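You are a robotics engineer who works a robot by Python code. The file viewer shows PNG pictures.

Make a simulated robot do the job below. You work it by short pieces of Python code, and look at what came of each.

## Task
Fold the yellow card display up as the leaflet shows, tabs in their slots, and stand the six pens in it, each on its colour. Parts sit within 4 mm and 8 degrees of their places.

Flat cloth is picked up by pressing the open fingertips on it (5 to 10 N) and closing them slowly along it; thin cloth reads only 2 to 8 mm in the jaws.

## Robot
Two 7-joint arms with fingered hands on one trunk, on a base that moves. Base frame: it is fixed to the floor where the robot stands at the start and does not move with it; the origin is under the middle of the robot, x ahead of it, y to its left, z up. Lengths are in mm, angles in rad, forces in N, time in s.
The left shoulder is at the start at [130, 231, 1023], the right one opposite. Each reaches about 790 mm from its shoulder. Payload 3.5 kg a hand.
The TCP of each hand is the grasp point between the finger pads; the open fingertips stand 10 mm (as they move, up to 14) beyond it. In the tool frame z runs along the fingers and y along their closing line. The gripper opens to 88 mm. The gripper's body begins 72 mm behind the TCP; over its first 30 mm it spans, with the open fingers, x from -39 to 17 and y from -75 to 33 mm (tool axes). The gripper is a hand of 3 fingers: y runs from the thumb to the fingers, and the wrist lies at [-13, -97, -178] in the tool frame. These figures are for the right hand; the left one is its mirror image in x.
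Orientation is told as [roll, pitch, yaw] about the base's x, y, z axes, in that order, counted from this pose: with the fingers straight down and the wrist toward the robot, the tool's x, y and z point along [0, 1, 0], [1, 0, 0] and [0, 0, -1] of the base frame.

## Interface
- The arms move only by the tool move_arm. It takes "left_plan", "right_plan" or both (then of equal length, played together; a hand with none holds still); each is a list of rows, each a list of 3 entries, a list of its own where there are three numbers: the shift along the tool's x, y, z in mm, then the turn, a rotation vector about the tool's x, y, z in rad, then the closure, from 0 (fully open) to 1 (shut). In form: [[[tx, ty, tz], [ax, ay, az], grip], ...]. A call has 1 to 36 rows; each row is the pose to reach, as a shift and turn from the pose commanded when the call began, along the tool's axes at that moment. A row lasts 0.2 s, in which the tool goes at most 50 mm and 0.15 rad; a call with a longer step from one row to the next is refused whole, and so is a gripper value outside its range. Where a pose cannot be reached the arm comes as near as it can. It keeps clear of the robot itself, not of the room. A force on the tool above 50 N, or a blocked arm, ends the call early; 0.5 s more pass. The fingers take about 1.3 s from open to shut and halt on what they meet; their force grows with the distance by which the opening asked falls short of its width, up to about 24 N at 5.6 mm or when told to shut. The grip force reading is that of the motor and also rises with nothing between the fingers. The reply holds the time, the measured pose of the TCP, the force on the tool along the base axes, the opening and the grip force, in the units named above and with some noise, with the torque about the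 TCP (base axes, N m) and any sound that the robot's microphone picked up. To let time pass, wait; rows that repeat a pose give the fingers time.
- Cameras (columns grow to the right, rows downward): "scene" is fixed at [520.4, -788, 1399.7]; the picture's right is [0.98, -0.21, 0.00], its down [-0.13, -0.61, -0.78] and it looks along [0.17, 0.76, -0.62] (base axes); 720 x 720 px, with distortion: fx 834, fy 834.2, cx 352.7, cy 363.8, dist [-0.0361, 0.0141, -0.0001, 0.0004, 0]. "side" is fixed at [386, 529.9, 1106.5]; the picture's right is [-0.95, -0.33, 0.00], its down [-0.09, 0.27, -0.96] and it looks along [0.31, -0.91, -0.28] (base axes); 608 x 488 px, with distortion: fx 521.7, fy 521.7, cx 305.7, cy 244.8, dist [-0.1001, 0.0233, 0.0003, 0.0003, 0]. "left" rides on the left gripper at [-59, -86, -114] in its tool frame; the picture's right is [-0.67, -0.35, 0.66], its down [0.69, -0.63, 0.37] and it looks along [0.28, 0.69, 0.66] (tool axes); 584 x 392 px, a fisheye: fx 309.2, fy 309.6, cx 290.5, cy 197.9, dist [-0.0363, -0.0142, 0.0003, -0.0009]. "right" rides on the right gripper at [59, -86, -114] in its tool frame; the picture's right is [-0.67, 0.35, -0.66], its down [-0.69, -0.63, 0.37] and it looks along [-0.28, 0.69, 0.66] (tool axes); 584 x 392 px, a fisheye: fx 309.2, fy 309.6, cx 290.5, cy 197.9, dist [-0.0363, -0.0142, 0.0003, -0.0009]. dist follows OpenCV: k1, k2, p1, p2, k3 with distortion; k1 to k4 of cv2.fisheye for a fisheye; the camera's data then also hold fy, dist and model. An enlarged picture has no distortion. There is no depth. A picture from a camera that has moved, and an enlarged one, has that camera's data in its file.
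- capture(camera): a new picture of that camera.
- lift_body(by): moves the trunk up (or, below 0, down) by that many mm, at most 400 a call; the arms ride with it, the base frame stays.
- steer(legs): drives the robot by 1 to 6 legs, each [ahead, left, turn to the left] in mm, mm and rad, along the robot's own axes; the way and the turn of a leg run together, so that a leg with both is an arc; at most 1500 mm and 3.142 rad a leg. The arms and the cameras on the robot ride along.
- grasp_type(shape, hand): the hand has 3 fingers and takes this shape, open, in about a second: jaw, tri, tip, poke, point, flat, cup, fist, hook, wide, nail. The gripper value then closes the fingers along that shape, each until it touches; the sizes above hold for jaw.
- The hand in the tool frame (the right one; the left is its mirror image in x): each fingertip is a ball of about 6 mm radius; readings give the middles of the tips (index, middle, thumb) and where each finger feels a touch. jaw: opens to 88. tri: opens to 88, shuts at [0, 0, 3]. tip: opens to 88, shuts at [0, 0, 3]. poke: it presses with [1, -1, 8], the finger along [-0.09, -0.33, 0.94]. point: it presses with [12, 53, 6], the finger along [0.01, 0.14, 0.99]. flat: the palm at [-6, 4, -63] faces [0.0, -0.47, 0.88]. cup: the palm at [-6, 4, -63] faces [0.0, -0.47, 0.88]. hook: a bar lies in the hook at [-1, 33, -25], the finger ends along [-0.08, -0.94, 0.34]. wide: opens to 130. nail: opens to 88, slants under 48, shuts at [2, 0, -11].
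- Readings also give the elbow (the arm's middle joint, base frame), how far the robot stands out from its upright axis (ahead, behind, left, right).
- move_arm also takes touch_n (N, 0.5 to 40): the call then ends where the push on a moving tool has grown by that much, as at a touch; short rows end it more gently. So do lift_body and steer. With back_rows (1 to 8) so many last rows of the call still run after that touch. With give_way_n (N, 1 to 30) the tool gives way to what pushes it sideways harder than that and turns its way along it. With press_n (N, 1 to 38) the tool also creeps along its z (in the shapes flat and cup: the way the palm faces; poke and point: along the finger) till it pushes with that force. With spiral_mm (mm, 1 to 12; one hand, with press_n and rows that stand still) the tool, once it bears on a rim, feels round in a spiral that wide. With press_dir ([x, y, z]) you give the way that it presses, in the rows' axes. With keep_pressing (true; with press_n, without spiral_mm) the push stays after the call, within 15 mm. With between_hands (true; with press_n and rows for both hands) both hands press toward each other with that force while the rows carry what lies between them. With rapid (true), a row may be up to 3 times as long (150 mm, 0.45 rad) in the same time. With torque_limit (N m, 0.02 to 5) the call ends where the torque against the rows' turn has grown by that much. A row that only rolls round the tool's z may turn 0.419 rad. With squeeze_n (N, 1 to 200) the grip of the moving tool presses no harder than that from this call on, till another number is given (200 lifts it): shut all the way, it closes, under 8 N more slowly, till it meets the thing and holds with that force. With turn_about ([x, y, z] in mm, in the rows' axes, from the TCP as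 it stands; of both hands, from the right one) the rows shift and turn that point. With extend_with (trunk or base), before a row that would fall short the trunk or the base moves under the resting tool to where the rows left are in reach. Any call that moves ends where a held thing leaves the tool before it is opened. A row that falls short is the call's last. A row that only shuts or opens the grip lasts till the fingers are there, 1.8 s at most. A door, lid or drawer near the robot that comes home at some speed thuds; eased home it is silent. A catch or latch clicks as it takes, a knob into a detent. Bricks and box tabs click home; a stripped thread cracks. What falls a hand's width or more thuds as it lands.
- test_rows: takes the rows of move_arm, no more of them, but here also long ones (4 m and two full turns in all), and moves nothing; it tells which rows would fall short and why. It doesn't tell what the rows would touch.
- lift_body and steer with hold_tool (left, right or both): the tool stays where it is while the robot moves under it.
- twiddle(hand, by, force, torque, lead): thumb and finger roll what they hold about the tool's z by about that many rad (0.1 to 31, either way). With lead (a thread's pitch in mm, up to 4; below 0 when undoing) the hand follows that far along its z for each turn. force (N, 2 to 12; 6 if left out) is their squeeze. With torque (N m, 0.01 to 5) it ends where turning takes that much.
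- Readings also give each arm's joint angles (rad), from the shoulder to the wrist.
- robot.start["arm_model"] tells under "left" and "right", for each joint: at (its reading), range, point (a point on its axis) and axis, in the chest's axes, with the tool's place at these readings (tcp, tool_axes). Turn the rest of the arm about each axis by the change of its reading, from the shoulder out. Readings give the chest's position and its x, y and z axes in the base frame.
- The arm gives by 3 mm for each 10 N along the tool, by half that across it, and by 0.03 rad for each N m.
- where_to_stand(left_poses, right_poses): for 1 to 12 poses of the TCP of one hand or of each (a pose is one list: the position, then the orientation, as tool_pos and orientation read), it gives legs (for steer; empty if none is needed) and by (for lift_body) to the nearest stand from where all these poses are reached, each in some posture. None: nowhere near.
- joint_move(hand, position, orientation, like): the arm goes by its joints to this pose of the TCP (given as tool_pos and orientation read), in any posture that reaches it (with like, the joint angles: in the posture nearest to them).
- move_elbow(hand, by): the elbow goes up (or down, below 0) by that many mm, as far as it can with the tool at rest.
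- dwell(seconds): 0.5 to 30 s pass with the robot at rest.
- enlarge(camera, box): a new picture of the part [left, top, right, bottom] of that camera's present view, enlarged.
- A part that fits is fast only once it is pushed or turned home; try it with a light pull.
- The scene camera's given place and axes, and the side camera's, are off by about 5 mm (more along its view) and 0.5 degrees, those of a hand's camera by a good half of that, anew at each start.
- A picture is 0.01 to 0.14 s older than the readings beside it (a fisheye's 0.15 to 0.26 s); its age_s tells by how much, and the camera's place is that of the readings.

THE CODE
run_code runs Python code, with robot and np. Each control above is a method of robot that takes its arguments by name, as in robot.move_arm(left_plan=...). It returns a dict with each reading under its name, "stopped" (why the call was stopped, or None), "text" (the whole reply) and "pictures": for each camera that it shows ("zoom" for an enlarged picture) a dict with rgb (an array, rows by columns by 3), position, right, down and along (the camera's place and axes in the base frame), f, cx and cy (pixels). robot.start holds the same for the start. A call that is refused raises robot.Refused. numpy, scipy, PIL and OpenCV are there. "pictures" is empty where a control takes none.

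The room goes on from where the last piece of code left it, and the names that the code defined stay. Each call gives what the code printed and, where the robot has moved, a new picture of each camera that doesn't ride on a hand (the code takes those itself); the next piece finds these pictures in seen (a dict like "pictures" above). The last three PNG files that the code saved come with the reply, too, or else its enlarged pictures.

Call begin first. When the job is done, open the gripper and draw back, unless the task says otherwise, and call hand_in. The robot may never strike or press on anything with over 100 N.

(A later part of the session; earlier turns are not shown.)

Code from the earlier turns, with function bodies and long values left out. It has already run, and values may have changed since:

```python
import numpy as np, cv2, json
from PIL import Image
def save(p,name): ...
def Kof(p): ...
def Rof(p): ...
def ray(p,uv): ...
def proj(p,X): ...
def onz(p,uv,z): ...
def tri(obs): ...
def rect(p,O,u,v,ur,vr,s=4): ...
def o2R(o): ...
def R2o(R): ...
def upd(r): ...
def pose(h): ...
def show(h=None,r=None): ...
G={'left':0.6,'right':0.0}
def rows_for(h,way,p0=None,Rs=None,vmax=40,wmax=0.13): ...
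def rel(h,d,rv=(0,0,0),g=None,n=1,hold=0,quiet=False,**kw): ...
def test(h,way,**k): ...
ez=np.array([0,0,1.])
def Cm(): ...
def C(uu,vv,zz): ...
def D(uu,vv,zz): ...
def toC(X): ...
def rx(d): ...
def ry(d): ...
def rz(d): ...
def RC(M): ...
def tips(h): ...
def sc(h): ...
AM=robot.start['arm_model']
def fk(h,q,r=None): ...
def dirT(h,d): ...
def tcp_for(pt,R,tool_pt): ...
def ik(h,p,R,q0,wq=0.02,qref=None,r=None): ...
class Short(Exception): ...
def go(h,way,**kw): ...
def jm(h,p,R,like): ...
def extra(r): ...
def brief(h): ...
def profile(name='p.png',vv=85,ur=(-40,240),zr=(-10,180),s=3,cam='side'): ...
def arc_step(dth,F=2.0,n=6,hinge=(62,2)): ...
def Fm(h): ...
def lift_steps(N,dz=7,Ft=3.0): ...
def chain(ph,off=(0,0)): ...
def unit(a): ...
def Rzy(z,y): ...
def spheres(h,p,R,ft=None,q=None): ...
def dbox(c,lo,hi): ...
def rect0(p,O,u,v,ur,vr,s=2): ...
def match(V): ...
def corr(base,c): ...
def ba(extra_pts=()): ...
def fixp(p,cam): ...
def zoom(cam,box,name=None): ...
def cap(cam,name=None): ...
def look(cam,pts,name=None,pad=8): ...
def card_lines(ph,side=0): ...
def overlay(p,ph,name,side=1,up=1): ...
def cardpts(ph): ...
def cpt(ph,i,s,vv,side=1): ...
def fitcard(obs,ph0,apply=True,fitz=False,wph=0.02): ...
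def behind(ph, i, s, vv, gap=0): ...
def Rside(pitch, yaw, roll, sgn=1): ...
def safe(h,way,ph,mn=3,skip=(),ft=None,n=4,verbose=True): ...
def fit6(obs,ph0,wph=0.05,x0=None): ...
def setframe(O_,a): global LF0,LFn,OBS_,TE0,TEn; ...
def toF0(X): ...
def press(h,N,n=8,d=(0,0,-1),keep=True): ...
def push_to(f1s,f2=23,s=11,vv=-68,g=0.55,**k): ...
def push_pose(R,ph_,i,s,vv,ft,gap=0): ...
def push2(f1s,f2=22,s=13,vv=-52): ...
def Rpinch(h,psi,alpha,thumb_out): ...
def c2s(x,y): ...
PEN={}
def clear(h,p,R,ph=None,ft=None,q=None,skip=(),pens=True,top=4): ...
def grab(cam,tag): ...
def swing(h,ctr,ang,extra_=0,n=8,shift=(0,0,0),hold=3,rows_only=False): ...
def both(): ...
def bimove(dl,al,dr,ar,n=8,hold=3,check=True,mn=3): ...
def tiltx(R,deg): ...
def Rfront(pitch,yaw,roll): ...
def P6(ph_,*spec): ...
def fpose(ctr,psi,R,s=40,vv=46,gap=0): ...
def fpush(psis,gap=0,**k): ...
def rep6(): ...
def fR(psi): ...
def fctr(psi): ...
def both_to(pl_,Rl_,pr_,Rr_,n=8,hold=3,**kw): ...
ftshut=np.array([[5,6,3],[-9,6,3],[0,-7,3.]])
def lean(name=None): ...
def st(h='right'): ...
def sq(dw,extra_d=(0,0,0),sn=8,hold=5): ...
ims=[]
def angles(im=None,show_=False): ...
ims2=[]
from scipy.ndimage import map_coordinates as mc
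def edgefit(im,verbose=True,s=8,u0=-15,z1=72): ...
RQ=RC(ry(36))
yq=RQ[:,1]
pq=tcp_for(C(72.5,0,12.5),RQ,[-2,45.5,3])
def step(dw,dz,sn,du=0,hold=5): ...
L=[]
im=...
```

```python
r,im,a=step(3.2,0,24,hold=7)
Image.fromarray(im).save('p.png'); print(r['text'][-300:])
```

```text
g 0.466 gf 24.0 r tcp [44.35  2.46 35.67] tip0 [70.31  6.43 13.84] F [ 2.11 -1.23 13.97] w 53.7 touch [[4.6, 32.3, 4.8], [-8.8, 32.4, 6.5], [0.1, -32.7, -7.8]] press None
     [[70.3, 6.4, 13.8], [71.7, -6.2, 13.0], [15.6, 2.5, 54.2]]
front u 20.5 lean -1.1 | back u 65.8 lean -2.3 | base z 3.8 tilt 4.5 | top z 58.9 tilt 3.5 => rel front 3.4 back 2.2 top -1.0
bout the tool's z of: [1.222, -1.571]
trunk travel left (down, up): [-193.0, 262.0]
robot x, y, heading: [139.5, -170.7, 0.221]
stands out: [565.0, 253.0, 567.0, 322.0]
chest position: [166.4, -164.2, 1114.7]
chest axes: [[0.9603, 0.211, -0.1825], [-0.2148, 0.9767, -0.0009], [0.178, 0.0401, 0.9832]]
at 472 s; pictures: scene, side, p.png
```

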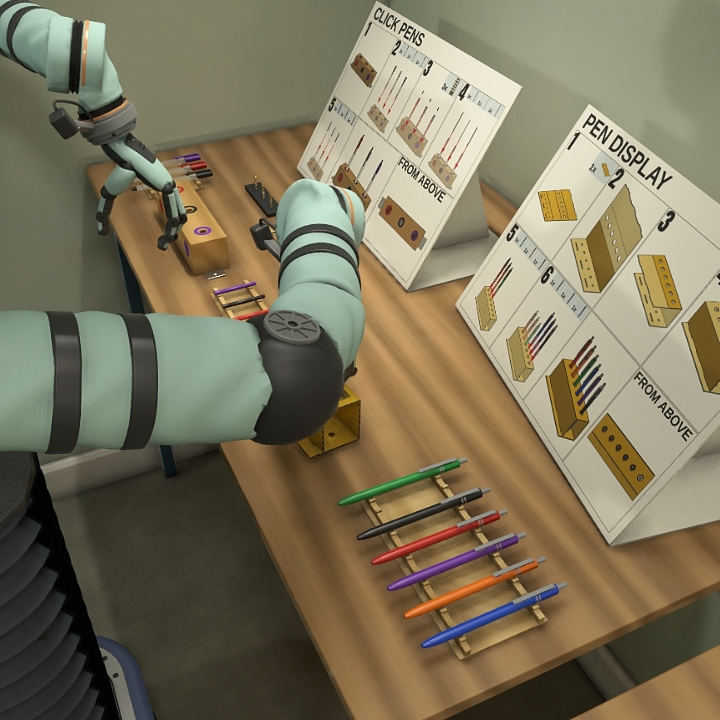

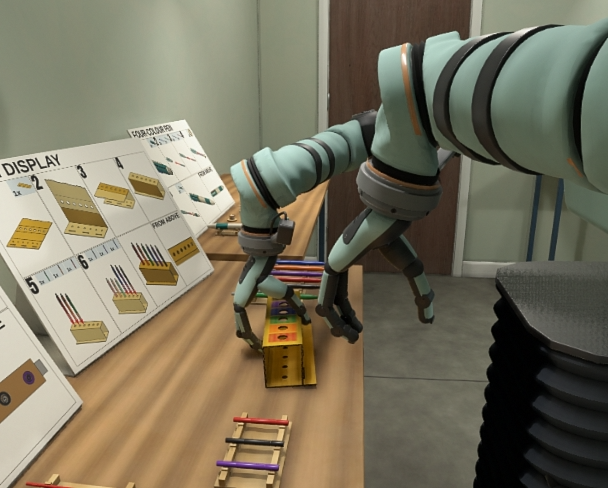

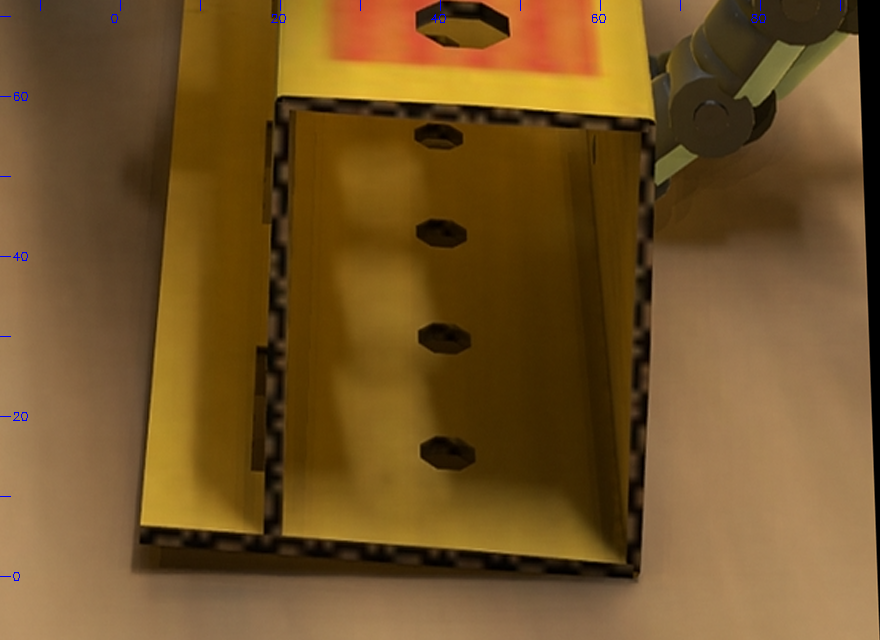

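```python
r=rel('right',(0,0,3),g=G['right']-7/88,n=2,hold=3,quiet=True); brief('right')
r=rel('right',-yq*2+np.array([0,0,2]),g=G['right']-7/88,n=2,hold=3,quiet=True); brief('right')
r=rel('right',-yq*4,g=0.15,n=3,hold=4,quiet=True); brief('right'); print(tips('right').round(1).tolist())
im=lean('p.png'); edgefit(im);
```

```text
r tcp [44.47  2.21 36.07] tip0 [71.48  7.32 13.32] F [1.65 0.01 4.89] w 55.8 touch [[4.3, 32.0, 5.0], [-9.3, 31.4, 5.5], [0.2, -32.3, -7.3]] press None
r tcp [41.35  2.66 36.87] tip0 [70.31  7.71 11.9 ] F [-0.01 -0.11 -0.06] w 58.7 touch None press None
r tcp [38.01  3.4  38.57] tip0 [72.26  7.04 10.5 ] F [ 0.02 -0.01  0.12] w 71.6 touch None press None
[[72.3, 7.0, 10.5], [70.7, -6.0, 10.7], [1.6, 4.0, 62.4]]
front u 17.2 lean 2.4 | back u 63.0 lean 1.2 | base z 1.8 tilt 0.1 | top z 57.3 tilt -0.6 => rel front 2.5 back 1.3 top -0.7
at 476 s; pictures: scene, side, p.png
```

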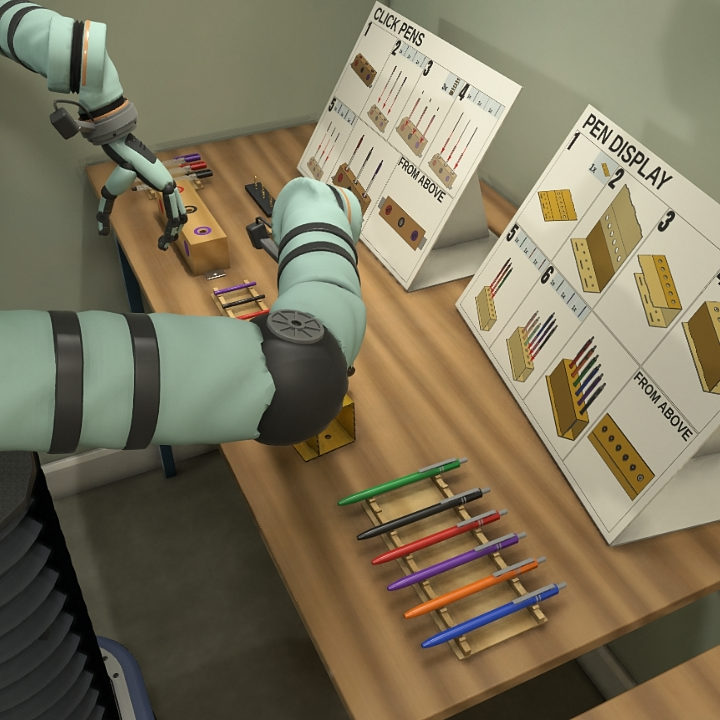

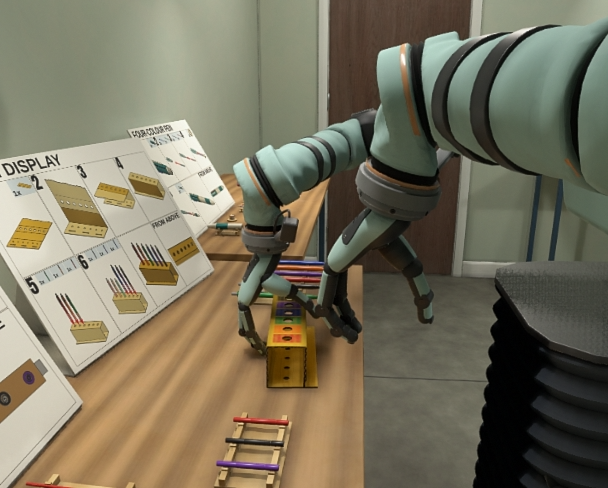

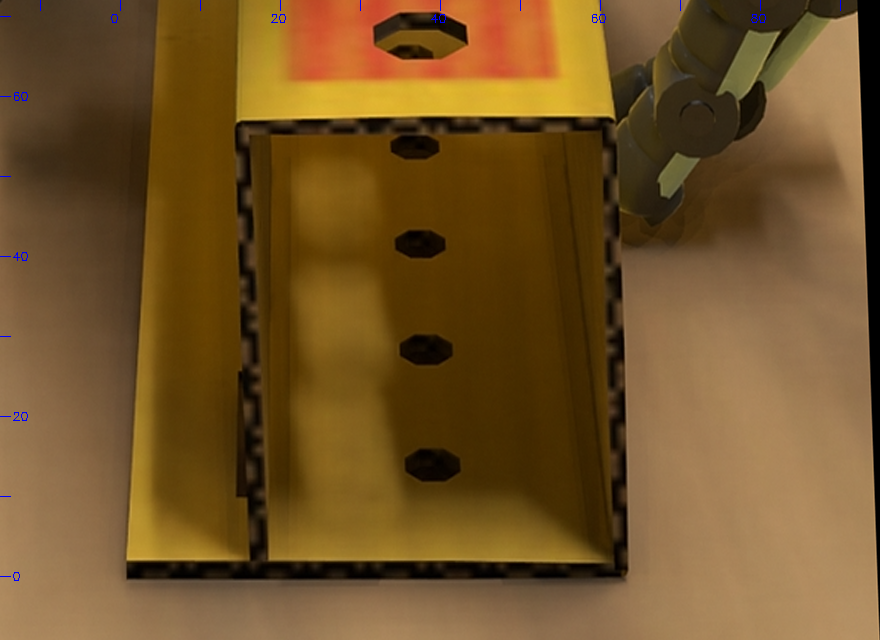

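```python
r=rel('right',yq*4+np.array([0,0,1.5]),g=0.27,n=2,hold=4,squeeze_n=8,quiet=True); brief('right'); print(tips('right').round(1).tolist())
L=[]
for dw,dz,sn in ((5,-1.5,12),(4,-1.5,16),(4,-1.5,19),(3.2,-1,22),(3.2,-0.5,24)):
    r,im,a=step(dw,dz,sn); L.append(im)
    if a[2]>7.5 or a[1]<1.2 or 'click' in r['text']: break
Image.fromarray(np.hstack(L[-2:])).save('p.png')
```

```text
r tcp [41.57  2.69 38.67] tip0 [70.46  7.94 13.76] F [-0.37 -0.2   0.29] w 64.0 touch None press None
[[70.5, 7.9, 13.8], [71.7, -6.7, 12.7], [8.9, 2.8, 60.3]]
g 0.327 gf 4.0 r tcp [42.42  2.39 36.77] tip0 [69.4   6.88 12.3 ] F [ 0.4  -0.17  1.65] w 61.9 touch [[5.3, 32.8, 6.8], [-9.0, 33.3, 6.2], [0.3, -32.7, -2.0]] press None
     [[69.4, 6.9, 12.3], [71.4, -6.6, 12.8], [9.9, 2.5, 57.2]]
front u 17.6 lean 1.8 | back u 63.4 lean 0.6 | base z 2.2 tilt 1.3 | top z 57.6 tilt 0.3 => rel front 3.1 back 1.9 top -1.0
g 0.372 gf 11.6 r tcp [42.96  2.73 36.77] tip0 [70.06  8.04 13.62] F [ 0.91 -0.52  5.39] w 57.6 touch [[4.5, 32.5, 5.0], [-8.2, 32.7, 5.7], [-0.3, -33.1, -3.4]] press None
     [[70.1, 8.0, 13.6], [70.9, -6.2, 13.2], [12.3, 3.1, 55.7]]
front u 18.4 lean 0.2 | back u 63.9 lean -1.0 | base z 3.0 tilt 3.0 | top z 58.2 tilt 2.0 => rel front 3.2 back 2.0 top -1.0
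g 0.418 gf 15.8 r tcp [41.16  3.04 38.27] tip0 [66.39  7.83 16.11] F [ 1.24 -0.3   7.94] w 55.0 touch [[5.2, 31.5, 5.2], [-9.0, 32.5, 5.6], [0.3, -32.9, -5.0]] press None
     [[66.4, 7.8, 16.1], [68.2, -6.5, 15.2], [11.3, 2.8, 57.2]]
front u 18.9 lean -0.7 | back u 64.3 lean -2.0 | base z 3.4 tilt 3.9 | top z 58.6 tilt 2.8 => rel front 3.2 back 1.9 top -1.1
g 0.454 gf 21.9 r tcp [41.42  3.17 37.87] tip0 [66.68  8.01 15.76] F [ 0.78 -0.35 11.85] w 53.7 touch [[4.6, 31.3, 6.0], [-9.7, 32.3, 7.0], [-0.5, -34.0, -4.9]] press None
     [[66.7, 8.0, 15.8], [68.5, -6.3, 14.9], [11.5, 2.8, 56.8]]
front u 19.0 lean -0.9 | back u 64.4 lean -2.1 | base z 3.5 tilt 4.0 | top z 58.6 tilt 2.9 => rel front 3.1 back 1.9 top -1.1
g 0.490 gf 23.8 r tcp [41.33  3.51 37.87] tip0 [67.27  7.51 15.51] F [ 0.86 -0.27 11.91] w 51.6 touch [[4.2, 30.8, 5.0], [-10.1, 31.7, 5.3], [-0.3, -32.4, -4.4]] press None
     [[67.3, 7.5, 15.5], [68.5, -5.9, 15.0], [13.2, 2.5, 55.3]]
front u 19.5 lean -1.9 | back u 64.7 lean -3.1 | base z 3.1 tilt 3.5 | top z 58.4 tilt 2.4 => rel front 1.6 back 0.4 top -1.1
at 485 s; pictures: scene, side, p.png
```

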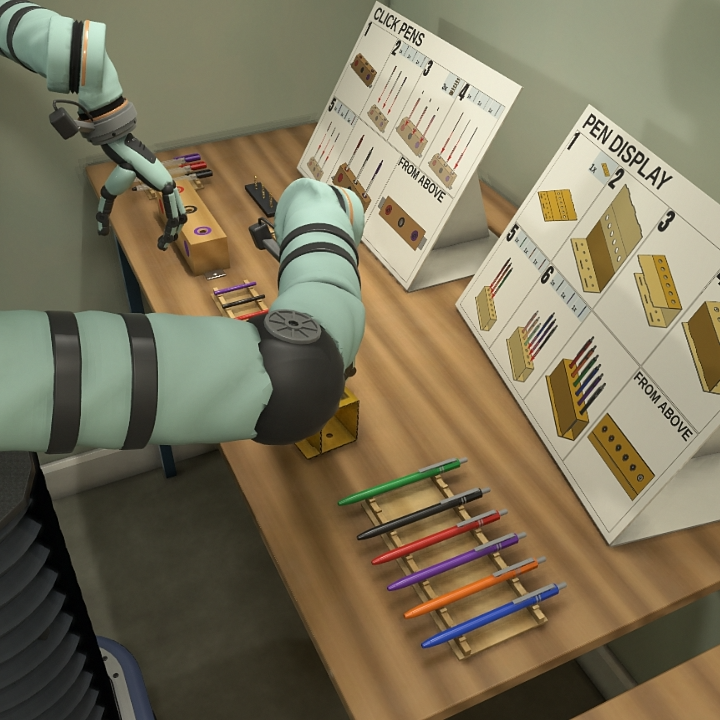

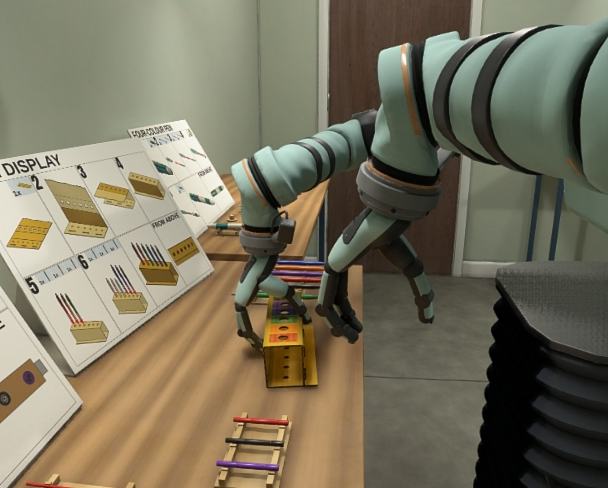

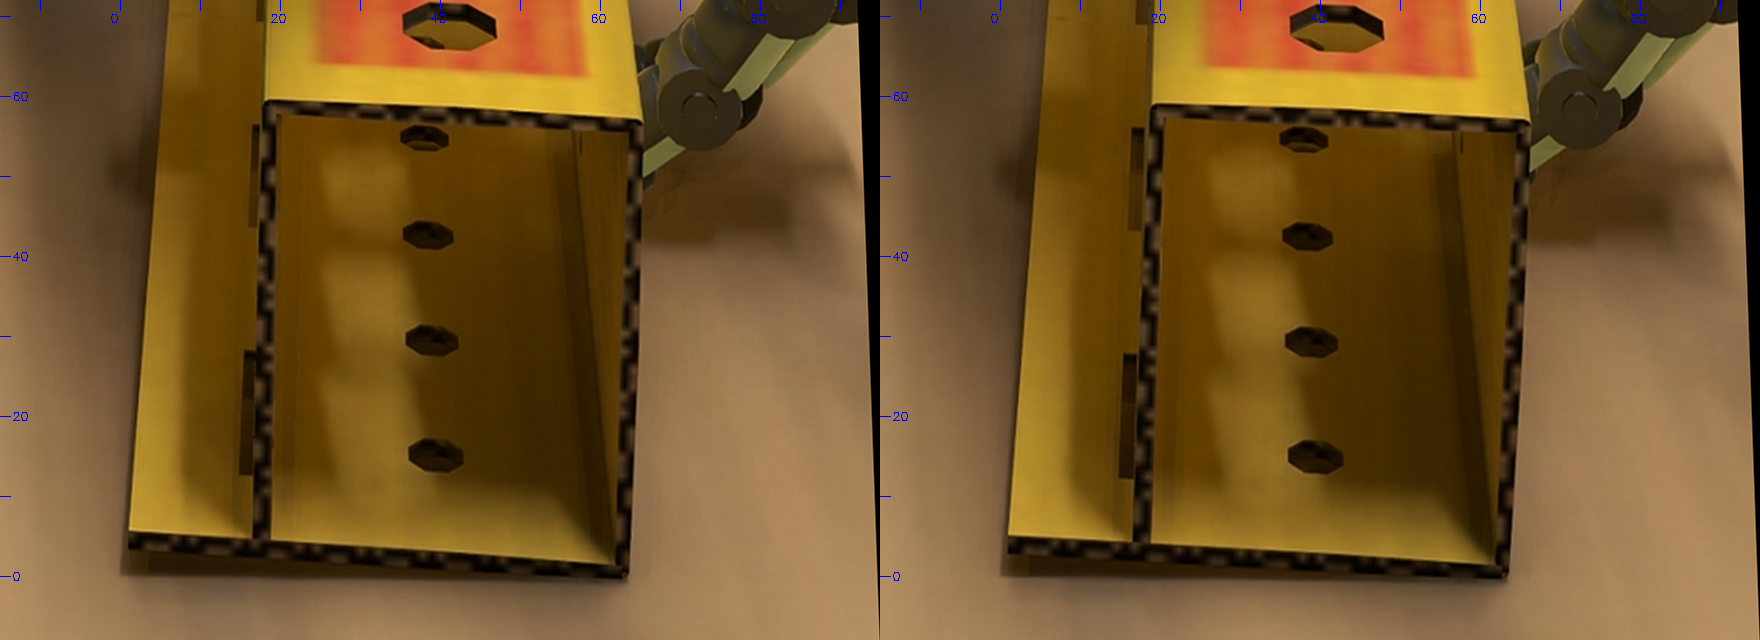

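```python
r=rel('right',(0,0,3),g=G['right']-7/88,n=2,hold=3,quiet=True); brief('right')
r=rel('right',-yq*2+np.array([0,0,2]),g=G['right']-7/88,n=2,hold=3,quiet=True); brief('right')
r=rel('right',-yq*4+D(1.5,0,2),g=0.12,n=3,hold=3,quiet=True); brief('right'); print(tips('right').round(1).tolist())
r=rel('right',D(5,0,25),n=3,hold=1,quiet=True); brief('right')
r=rel('right',D(8,0,70),n=4,hold=3,quiet=True); brief('right')
im=lean('p.png'); edgefit(im);
pb=look('side',np.array([C(u,v,z) for u in(0,70) for v in (-90,90) for z in (0,60)]),'b.png')
```

```text
r tcp [41.12  2.32 37.17] tip0 [68.38  8.4  14.46] F [ 1.26 -0.44  5.07] w 54.4 touch [[5.4, 30.9, 4.4], [-9.3, 31.6, 5.0], [0.5, -32.7, -5.5]] press None
r tcp [38.22  2.48 38.07] tip0 [65.89  7.96 13.54] F [-0.15  0.06  0.33] w 58.2 touch None press None
r tcp [36.93  3.35 42.87] tip0 [71.93  8.02 14.13] F [-0.29  0.17  0.21] w 76.2 touch None press None
[[71.9, 8.0, 14.1], [71.7, -5.6, 14.4], [-2.0, 3.3, 68.8]]
r tcp [43.67  3.55 68.37] tip0 [78.67  8.22 39.63] F [-0.13 -0.38  0.1 ] w 76.2 touch None press None
r tcp [ 50.36   2.38 137.77] tip0 [ 85.36   7.06 109.03] F [-0.31 -0.23  0.27] w 76.2 touch None press None
front u 16.2 lean 0.7 | back u 61.9 lean -0.4 | base z 1.4 tilt 0.1 | top z 56.9 tilt -0.8 => rel front 0.8 back -0.3 top -0.9
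at 492 s; pictures: scene, side, p.png, b.png
```

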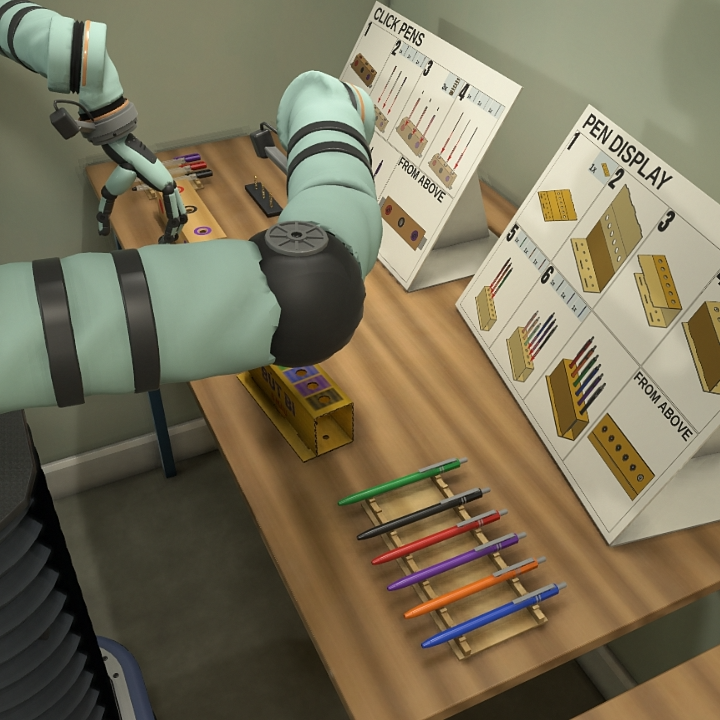

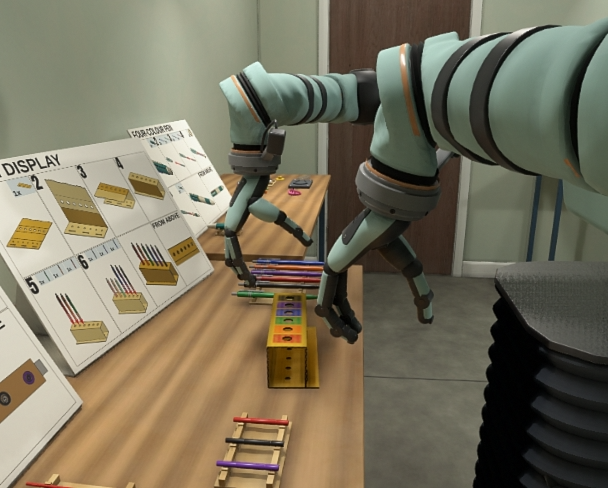

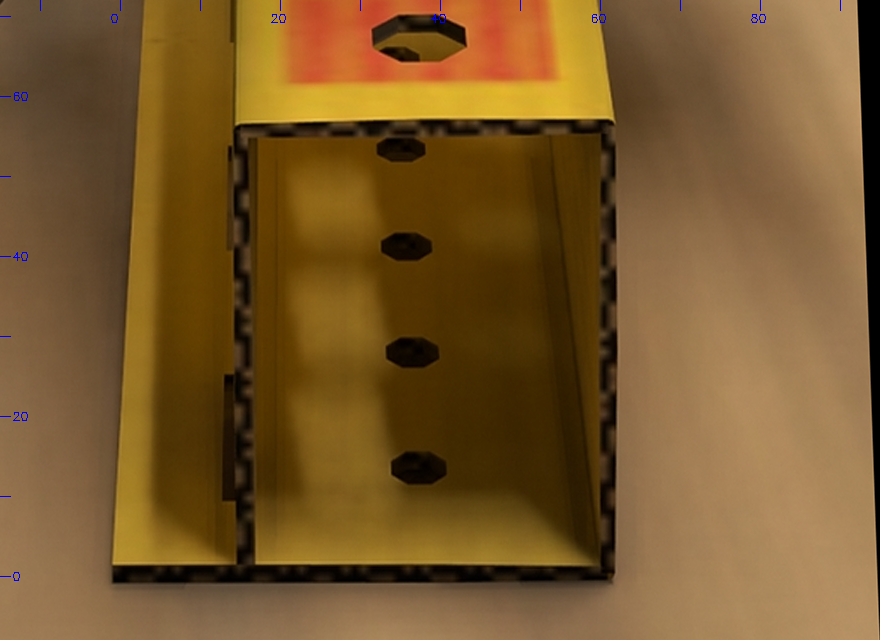

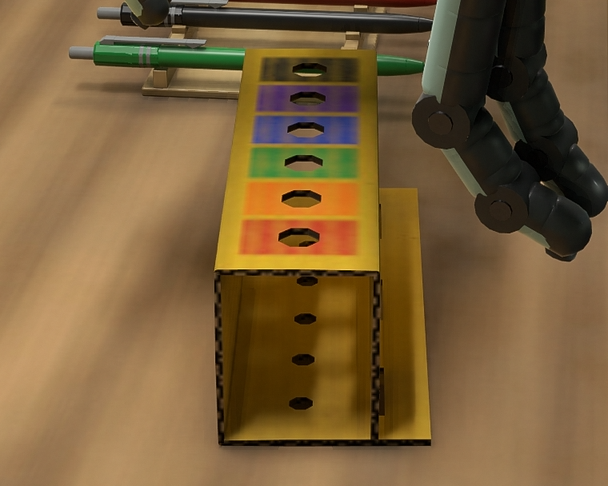

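```python
ph=np.array([90,90.5,90.5])
def Rpick(beta,yaw=12.7):
    a=np.array([np.cos(np.radians(yaw)),np.sin(np.radians(yaw)),0]); y=np.cross(ez,a); b=np.radians(beta)
    z=-np.sin(b)*a-np.cos(b)*ez; return np.column_stack([np.cross(y,z),y,z])
def Rins(beta,psi=0):
    M=Cm()@rz(psi); u=M[:,0]; y=M[:,1]; b=np.radians(beta); z=np.cos(b)*u-np.sin(b)*ez; return np.column_stack([np.cross(y,z),y,z])
HV=dict(red=65,orange=39,green=13,blue=-13,purple=-39,black=-65)
rg=np.array(AM['right']['range'])
def marg(q): return np.minimum(q-rg[:,0],rg[:,1]-q).min()
qs=np.array([1.0,0.6,-0.8,1.2,1.8,-1.2,0.0])
for beta in (20,30,40):
    print('beta',beta)
    for c in ('green','red','blue'):
        t,b_=[np.r_[np.array(x)[:2],776] for x in PEN[c]]; p=t+unit(b_-t)*82
        q,e,ea,_=ik('right',p,Rpick(beta),qs); print(' pick',c,q.round(2),round(e,1),round(marg(q),2),clear('right',p,Rpick(beta),ph,ft=ftshut,q=q,pens=False,top=30)[:0],[x for x in clear('right',p,Rpick(beta),ph,ft=ftshut,q=q,pens=False,top=60) if 'leaflet' in x[0]][:1])
    for c in ('red','black'):
        for z in (82,155):
            p=C(39,HV[c],z); q,e,ea,pts=ik('right',p,Rins(beta),np.array([0.5,0.7,-0.5,2.2,1.0,-1.0,0.3])); print(' ins',c,z,q.round(2),round(e,1),round(marg(q),2),toC(pts[3]).round(0),clear('right',p,Rins(beta),ph,ft=ftshut,q=q,top=2))
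pts=np.array([np.r_[np.array(x)[:2],776] for c in PEN for x in PEN[c]])
pA=look('scene',pts,'a.png',pad=12)
pL=zoom('scene',[455,240,720,505],'c.png')
```

```text
beta 20
 pick green [ 1.11  0.59 -0.7   0.85  2.32 -1.91 -0.56] 0.0 0.54 [] [('wrist/leaflet', 89.0)]
 pick red [ 1.09  0.67 -0.65  0.74  2.39 -2.05 -0.65] 0.0 0.47 [] [('wrist/leaflet', 79.0)]
 pick blue [ 1.22  0.65 -0.49  0.23  2.28 -2.25 -0.93] 1.1 0.19 [] [('wrist/leaflet', 65.0)]
 ins red 82 [ 0.7   0.46 -1.02  2.    0.06 -0.85 -0.27] 0.0 0.51 [-238. -292.  115.] [('indextip/p2', 12.0), ('index/p2', 15.0)]
 ins red 155 [ 0.83  0.48 -0.96  2.15  0.31 -1.09 -0.24] 0.0 0.37 [-203. -294.  142.] [('indextip/p2', 85.0), ('indextip/p1', 87.0)]
 ins black 82 [ 0.53  0.82 -0.83  2.13  0.22 -0.56 -0.46] 0.0 0.38 [-297. -391.  152.] [('indextip/p2', 12.0), ('index/p2', 15.0)]
 ins black 155 [ 0.65  0.89 -0.76  2.29  0.46 -0.76 -0.42] 0.0 0.23 [-271. -404.  181.] [('indextip/p2', 85.0), ('indextip/p1', 87.0)]
beta 30
 pick green [ 1.26  0.41 -0.58  0.37  2.34 -2.19 -0.55] 0.2 0.33 [] [('wrist/leaflet', 59.0)]
 pick red [ 1.28  0.49 -0.52  0.21  2.31 -2.28 -0.68] 1.7 0.18 [] [('wrist/leaflet', 48.0)]
 pick blue [ 1.25  0.64 -0.57  0.2   2.32 -2.27 -0.84] 7.1 0.16 [] [('wrist/leaflet', 34.0)]
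 ins red 82 [ 0.77  0.47 -1.    2.01  0.36 -0.99 -0.26] 0.0 0.5 [-217. -293.  130.] [('indextip/p2', 12.0), ('thumbtip/p2', 16.0)]
 ins red 155 [ 0.9   0.48 -0.92  2.14  0.58 -1.22 -0.18] 0.0 0.38 [-184. -292.  158.] [('indextip/p2', 85.0), ('indextip/p1', 87.0)]
 ins black 82 [ 0.64  0.86 -0.85  2.15  0.53 -0.7  -0.45] 0.0 0.37 [-273. -398.  173.] [('indextip/p2', 12.0), ('thumbtip/p2', 16.0)]
 ins black 155 [ 0.73  0.9  -0.73  2.28  0.77 -0.9  -0.41] 0.0 0.24 [-252. -404.  197.] [('indextip/p2', 85.0), ('indextip/p1', 87.0)]
beta 40
 pick green [ 1.31  0.36 -0.56  0.2   2.33 -2.23 -0.53] 5.9 0.16 [] [('wrist/leaflet', 28.0)]
 pick red [ 1.28  0.48 -0.57  0.2   2.37 -2.3  -0.59] 8.0 0.16 [] [('wrist/leaflet', 17.0)]
 pick blue [ 1.26  0.64 -0.65  0.2   2.38 -2.29 -0.75] 13.3 0.16 [] [('wrist/leaflet', 4.0)]
 ins red 82 [ 0.85  0.47 -0.96  1.99  0.64 -1.1  -0.23] 0.0 0.52 [-198. -291.  145.] [('indextip/p2', 12.0), ('thumbtip/p2', 16.0)]
 ins red 155 [ 0.98  0.49 -0.88  2.1   0.84 -1.31 -0.13] 0.0 0.42 [-166. -289.  177.] [('indextip/p2', 85.0), ('indextip/p3', 88.0)]
 ins black 82 [ 0.71  0.86 -0.82  2.13  0.85 -0.84 -0.48] 0.0 0.39 [-254. -396.  184.] [('indextip/p2', 12.0), ('thumbtip/p2', 16.0)]
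 ins black 155 [ 0.8   0.89 -0.69  2.23  1.06 -1.05 -0.4 ] 0.0 0.28 [-234. -399.  207.] [('indextip/p2', 85.0), ('indextip/p3', 88.0)]
at 492 s; pictures: a.png, c.png
```

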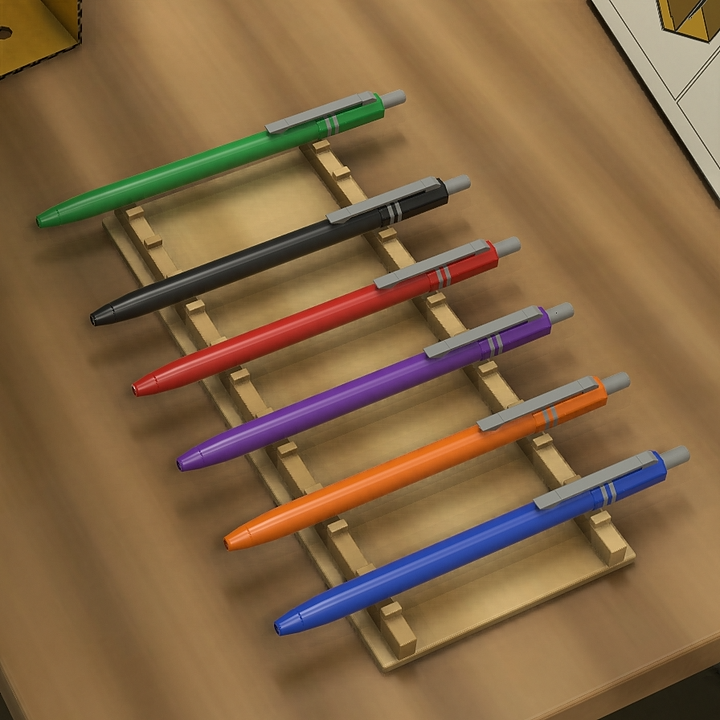

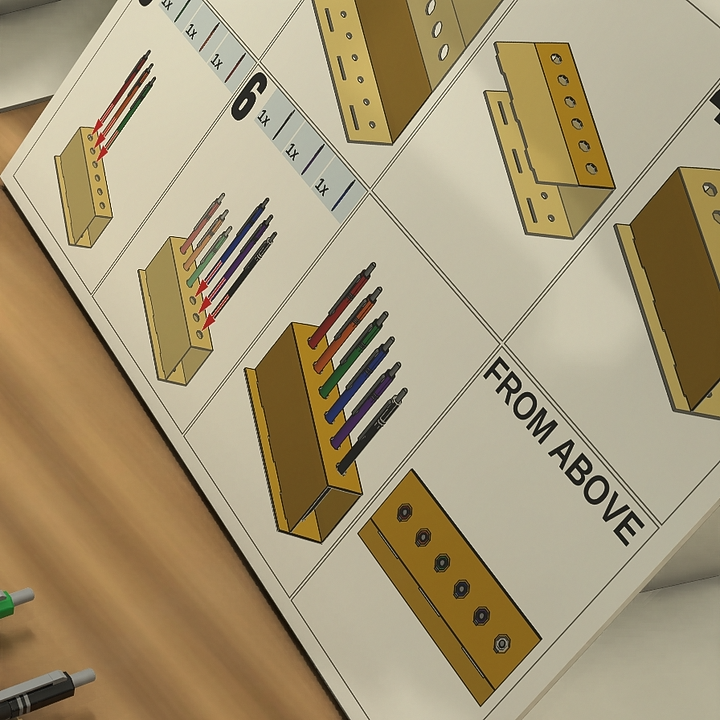

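```python
pq=C(70,0,150); Rq=RC(np.eye(3))
go('right',[(pq,Rq,0.12)],quiet=True)
r=rel('right',(0,0,0),g=1-10/88,n=1,hold=8,squeeze_n=10)
print(r['right_fingertips'])
p,R=pose('right')
pz=look('side',np.array([p+R@np.array([0,y,z]) for y in(-60,60) for z in (-90,20)]))
im=rect(pz,p,R[:,1],-R[:,2],(-60,60),(-20,90),s=7); Image.fromarray(im).save('p.png')
cap('right','r.png');
```

```text
right t 496.2 pos [641.7, -57.8, 908.0] ori [-0.002, 0.006, 0.331] F [0.5, 0.0, 0.4] T [-0.02, -0.02, 0.02] w 9.0 gf 0.1 stop None
[[5.0, 10.8, 4.4], [-9.6, 10.7, 4.3], [-0.2, -12.4, 3.2]]
at 496 s; pictures: scene, side, p.png, r.png
```

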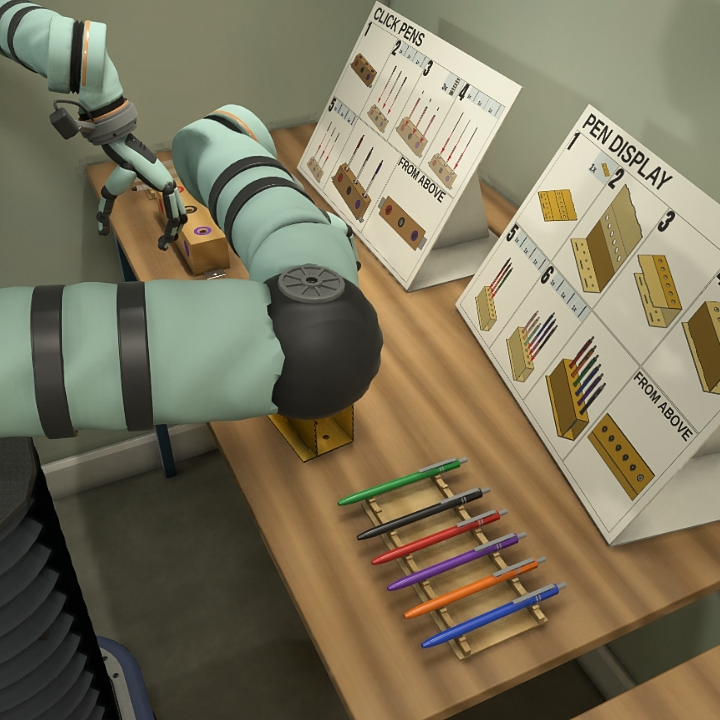

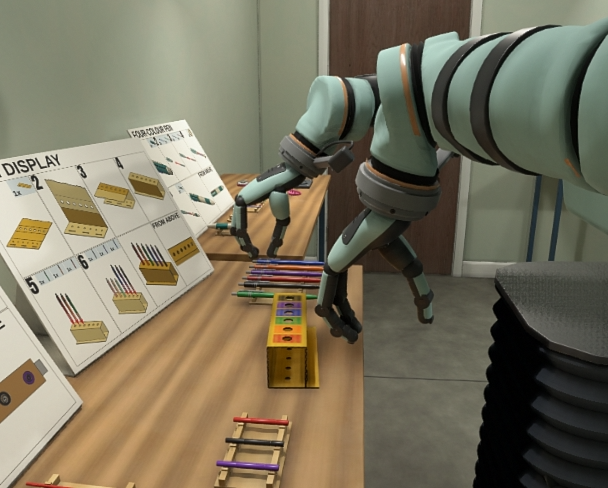

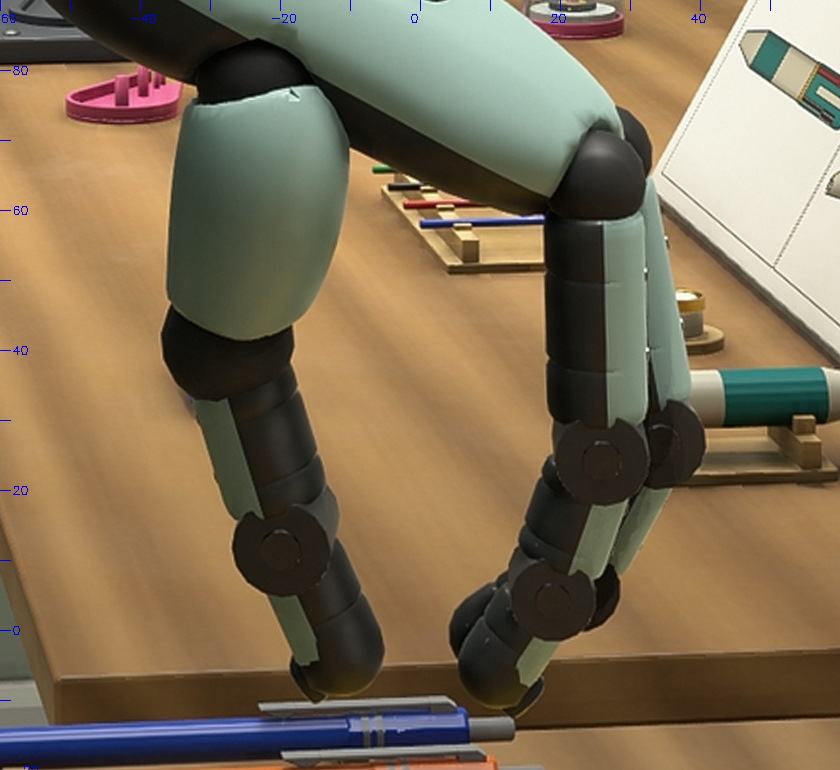

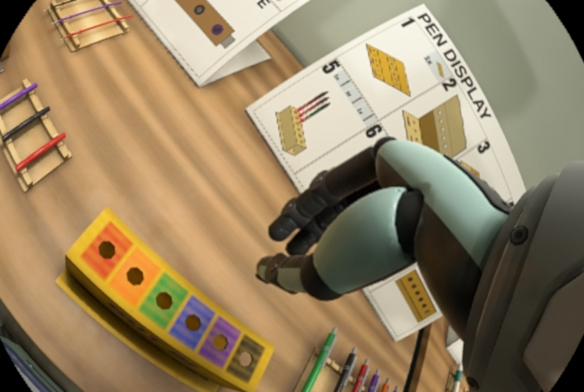

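```python
ims=[]
for shp in ('tip','tri','nail'):
    r=upd(robot.grasp_type(shape=shp,hand='right')); G['right']=0
    r=rel('right',(0,0,0),g=1-12/88,n=1,hold=8,squeeze_n=10)
    print(shp,r['right_fingertips'])
    p,R=pose('right')
    pz=look('side',np.array([p+R@np.array([0,y,z]) for y in(-60,60) for z in (-90,20)]))
    ims.append(rect(pz,p,R[:,1],-R[:,2],(-45,55),(-20,80),s=6))
    cap('right','r_%s.png'%shp)
Image.fromarray(np.hstack(ims)).save('p.png')
Image.fromarray(np.hstack([np.array(Image.open('r_%s.png'%s))[:,:,:3] for s in ('tip','tri','nail')])).save('r.png')
```

```text
right t 500.6 pos [641.7, -57.8, 908.0] ori [-0.002, 0.006, 0.331] F [0.1, 0.0, 0.5] T [-0.01, 0.0, 0.0] w 13.1 gf 0.0 stop None
tip [[0.9, 12.3, 2.4], [-7.6, -1.8, -39.3], [0.4, -12.0, 2.5]]
right t 505.2 pos [641.7, -57.8, 908.0] ori [-0.002, 0.006, 0.331] F [0.3, 0.0, 0.7] T [-0.01, 0.02, 0.04] w 11.0 gf 0.0 stop None
tri [[7.4, 12.2, 3.4], [-6.8, 11.2, 3.9], [0.0, -12.6, 3.2]]
right t 509.8 pos [641.7, -57.8, 908.0] ori [-0.002, 0.006, 0.331] F [0.7, 0.5, -0.4] T [0.01, -0.01, 0.0] w 11.2 gf 0.1 stop None
nail [[3.0, 12.4, -9.8], [-6.9, -2.8, -40.1], [1.9, -12.9, -11.6]]
at 510 s; pictures: scene, side, r_nail.png, p.png, r.png
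```

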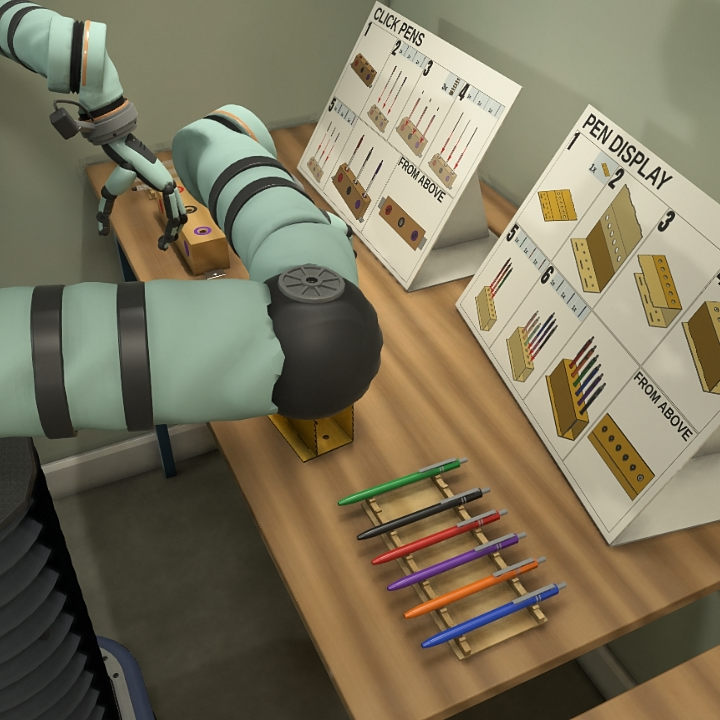

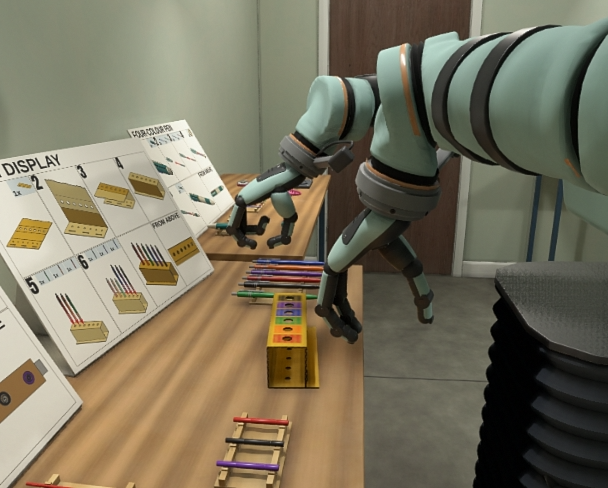

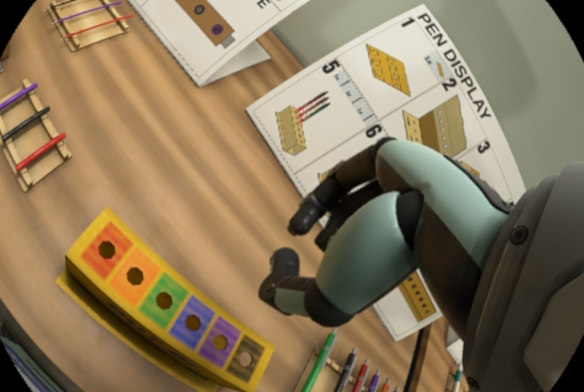

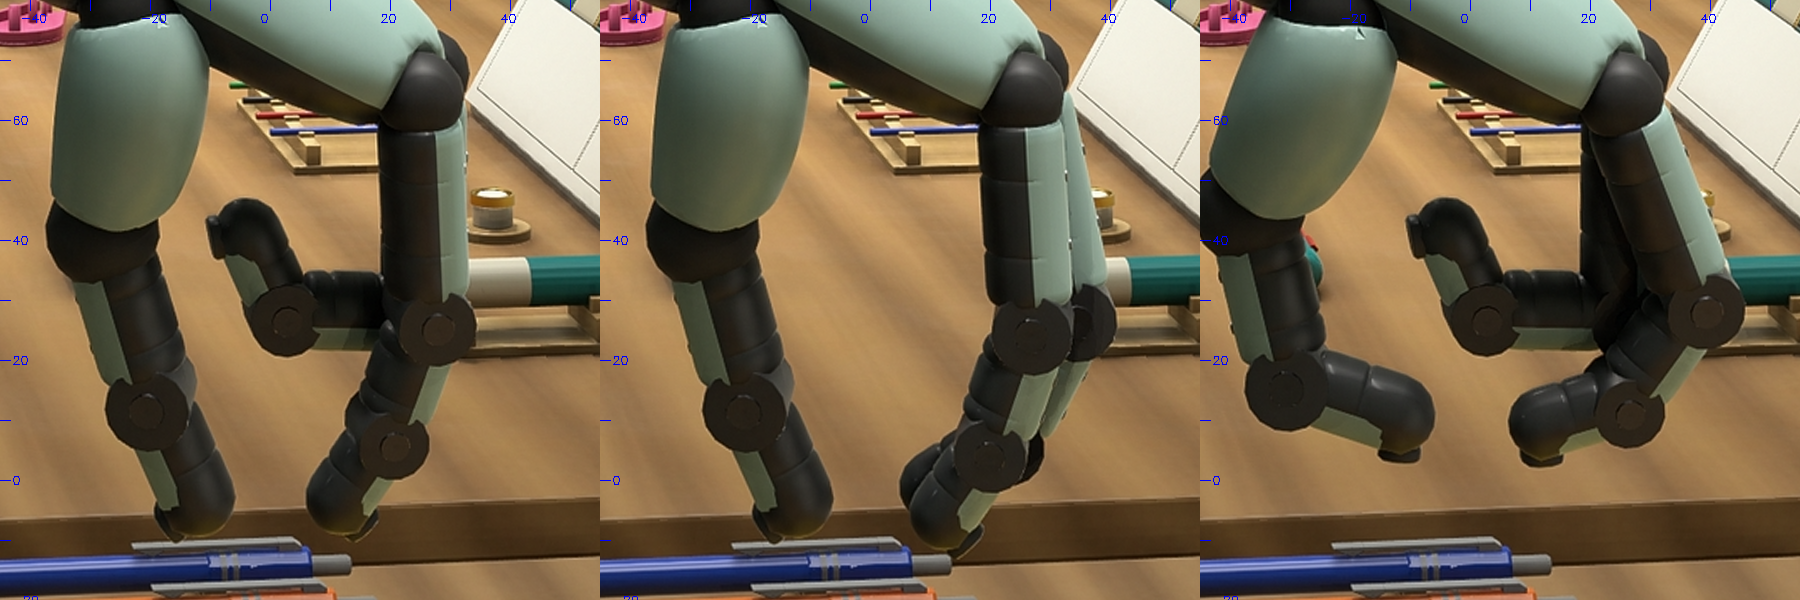

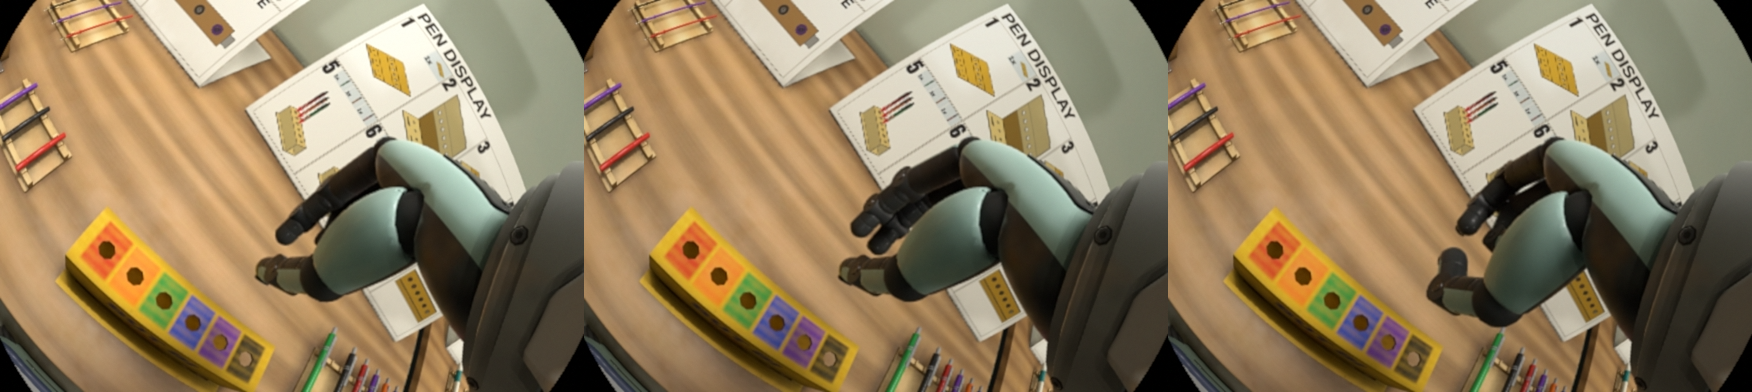

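```python
r=upd(robot.grasp_type(shape='tip',hand='right')); G['right']=0
def Rhand(a,n,beta,rho):
    a=unit(np.array(a,float)); n=np.array(n,float); n=unit(n-a*(n@a)); b=np.cross(n,a); be,ro=np.radians([beta,rho])
    n2=n*np.cos(ro)-b*np.sin(ro); y=b*np.cos(ro)+n*np.sin(ro); z=-np.sin(be)*a-np.cos(be)*n2
    return np.column_stack([np.cross(y,z),y,z])
A0=np.array([np.cos(np.radians(12.7)),np.sin(np.radians(12.7)),0])
Rp=Rhand(A0,ez,15,4)
fttip=np.array([[0.9,14.3,2.4],[-7.6,-1.8,-39.3],[0.4,-14,2.5]])
gO=1-16/88
way=[(C(40,-150,170),RC(rz(45)@ry(5)),gO),(np.array([600,-420,900.]),Rp,gO)]
ok=safe('right',way,ph,ft=fttip); r=test('right',way)
if ok and 'short' not in r['text']: go('right',way,hold=3); sc('right')
pts=np.array([np.r_[np.array(x)[:2],776] for c in PEN for x in PEN[c]])
pB=look('side',pts,'b.png',pad=6)
pa=look('scene',np.array([C(u,v,z) for u in(0,70) for v in (-90,90) for z in (0,60)]),'a.png')
pb=look('side',np.array([C(u,v,z) for u in(0,70) for v in (-90,90) for z in (0,60)]),'c.png')
```

```text
worst ('thumbtip/p2', 88.0) q [ 0.68  1.47 -0.57  1.67  2.81 -1.78 -0.66]
every row is in reach
right fingertips at the last pose, as now bent (base frame): [[590.0, -373.0, 901.0], [619.0, -422.0, 936.0], [612.0, -469.0, 895.0]]
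right t 515.1 pos [601.8, -420.4, 900.3] ori [0.258, -0.076, 1.796] F [-0.5, 1.0, 0.6] T [0.03, -0.04, 0.02] w 16.1 gf 0.0 stop None
right tcp [ -86.24 -329.24  141.47] tips [[-86.4, -314.6, 138.6], [-70.1, -336.7, 178.2], [-88.5, -343.6, 138.9]] F [ 0.28 -0.04  0.14] q [0.799, 1.545, -0.75, 1.693, 2.859, -1.688, -0.764] elb [-324.23 -481.26  353.67]
at 515 s; pictures: scene, side, b.png, a.png, c.png
```

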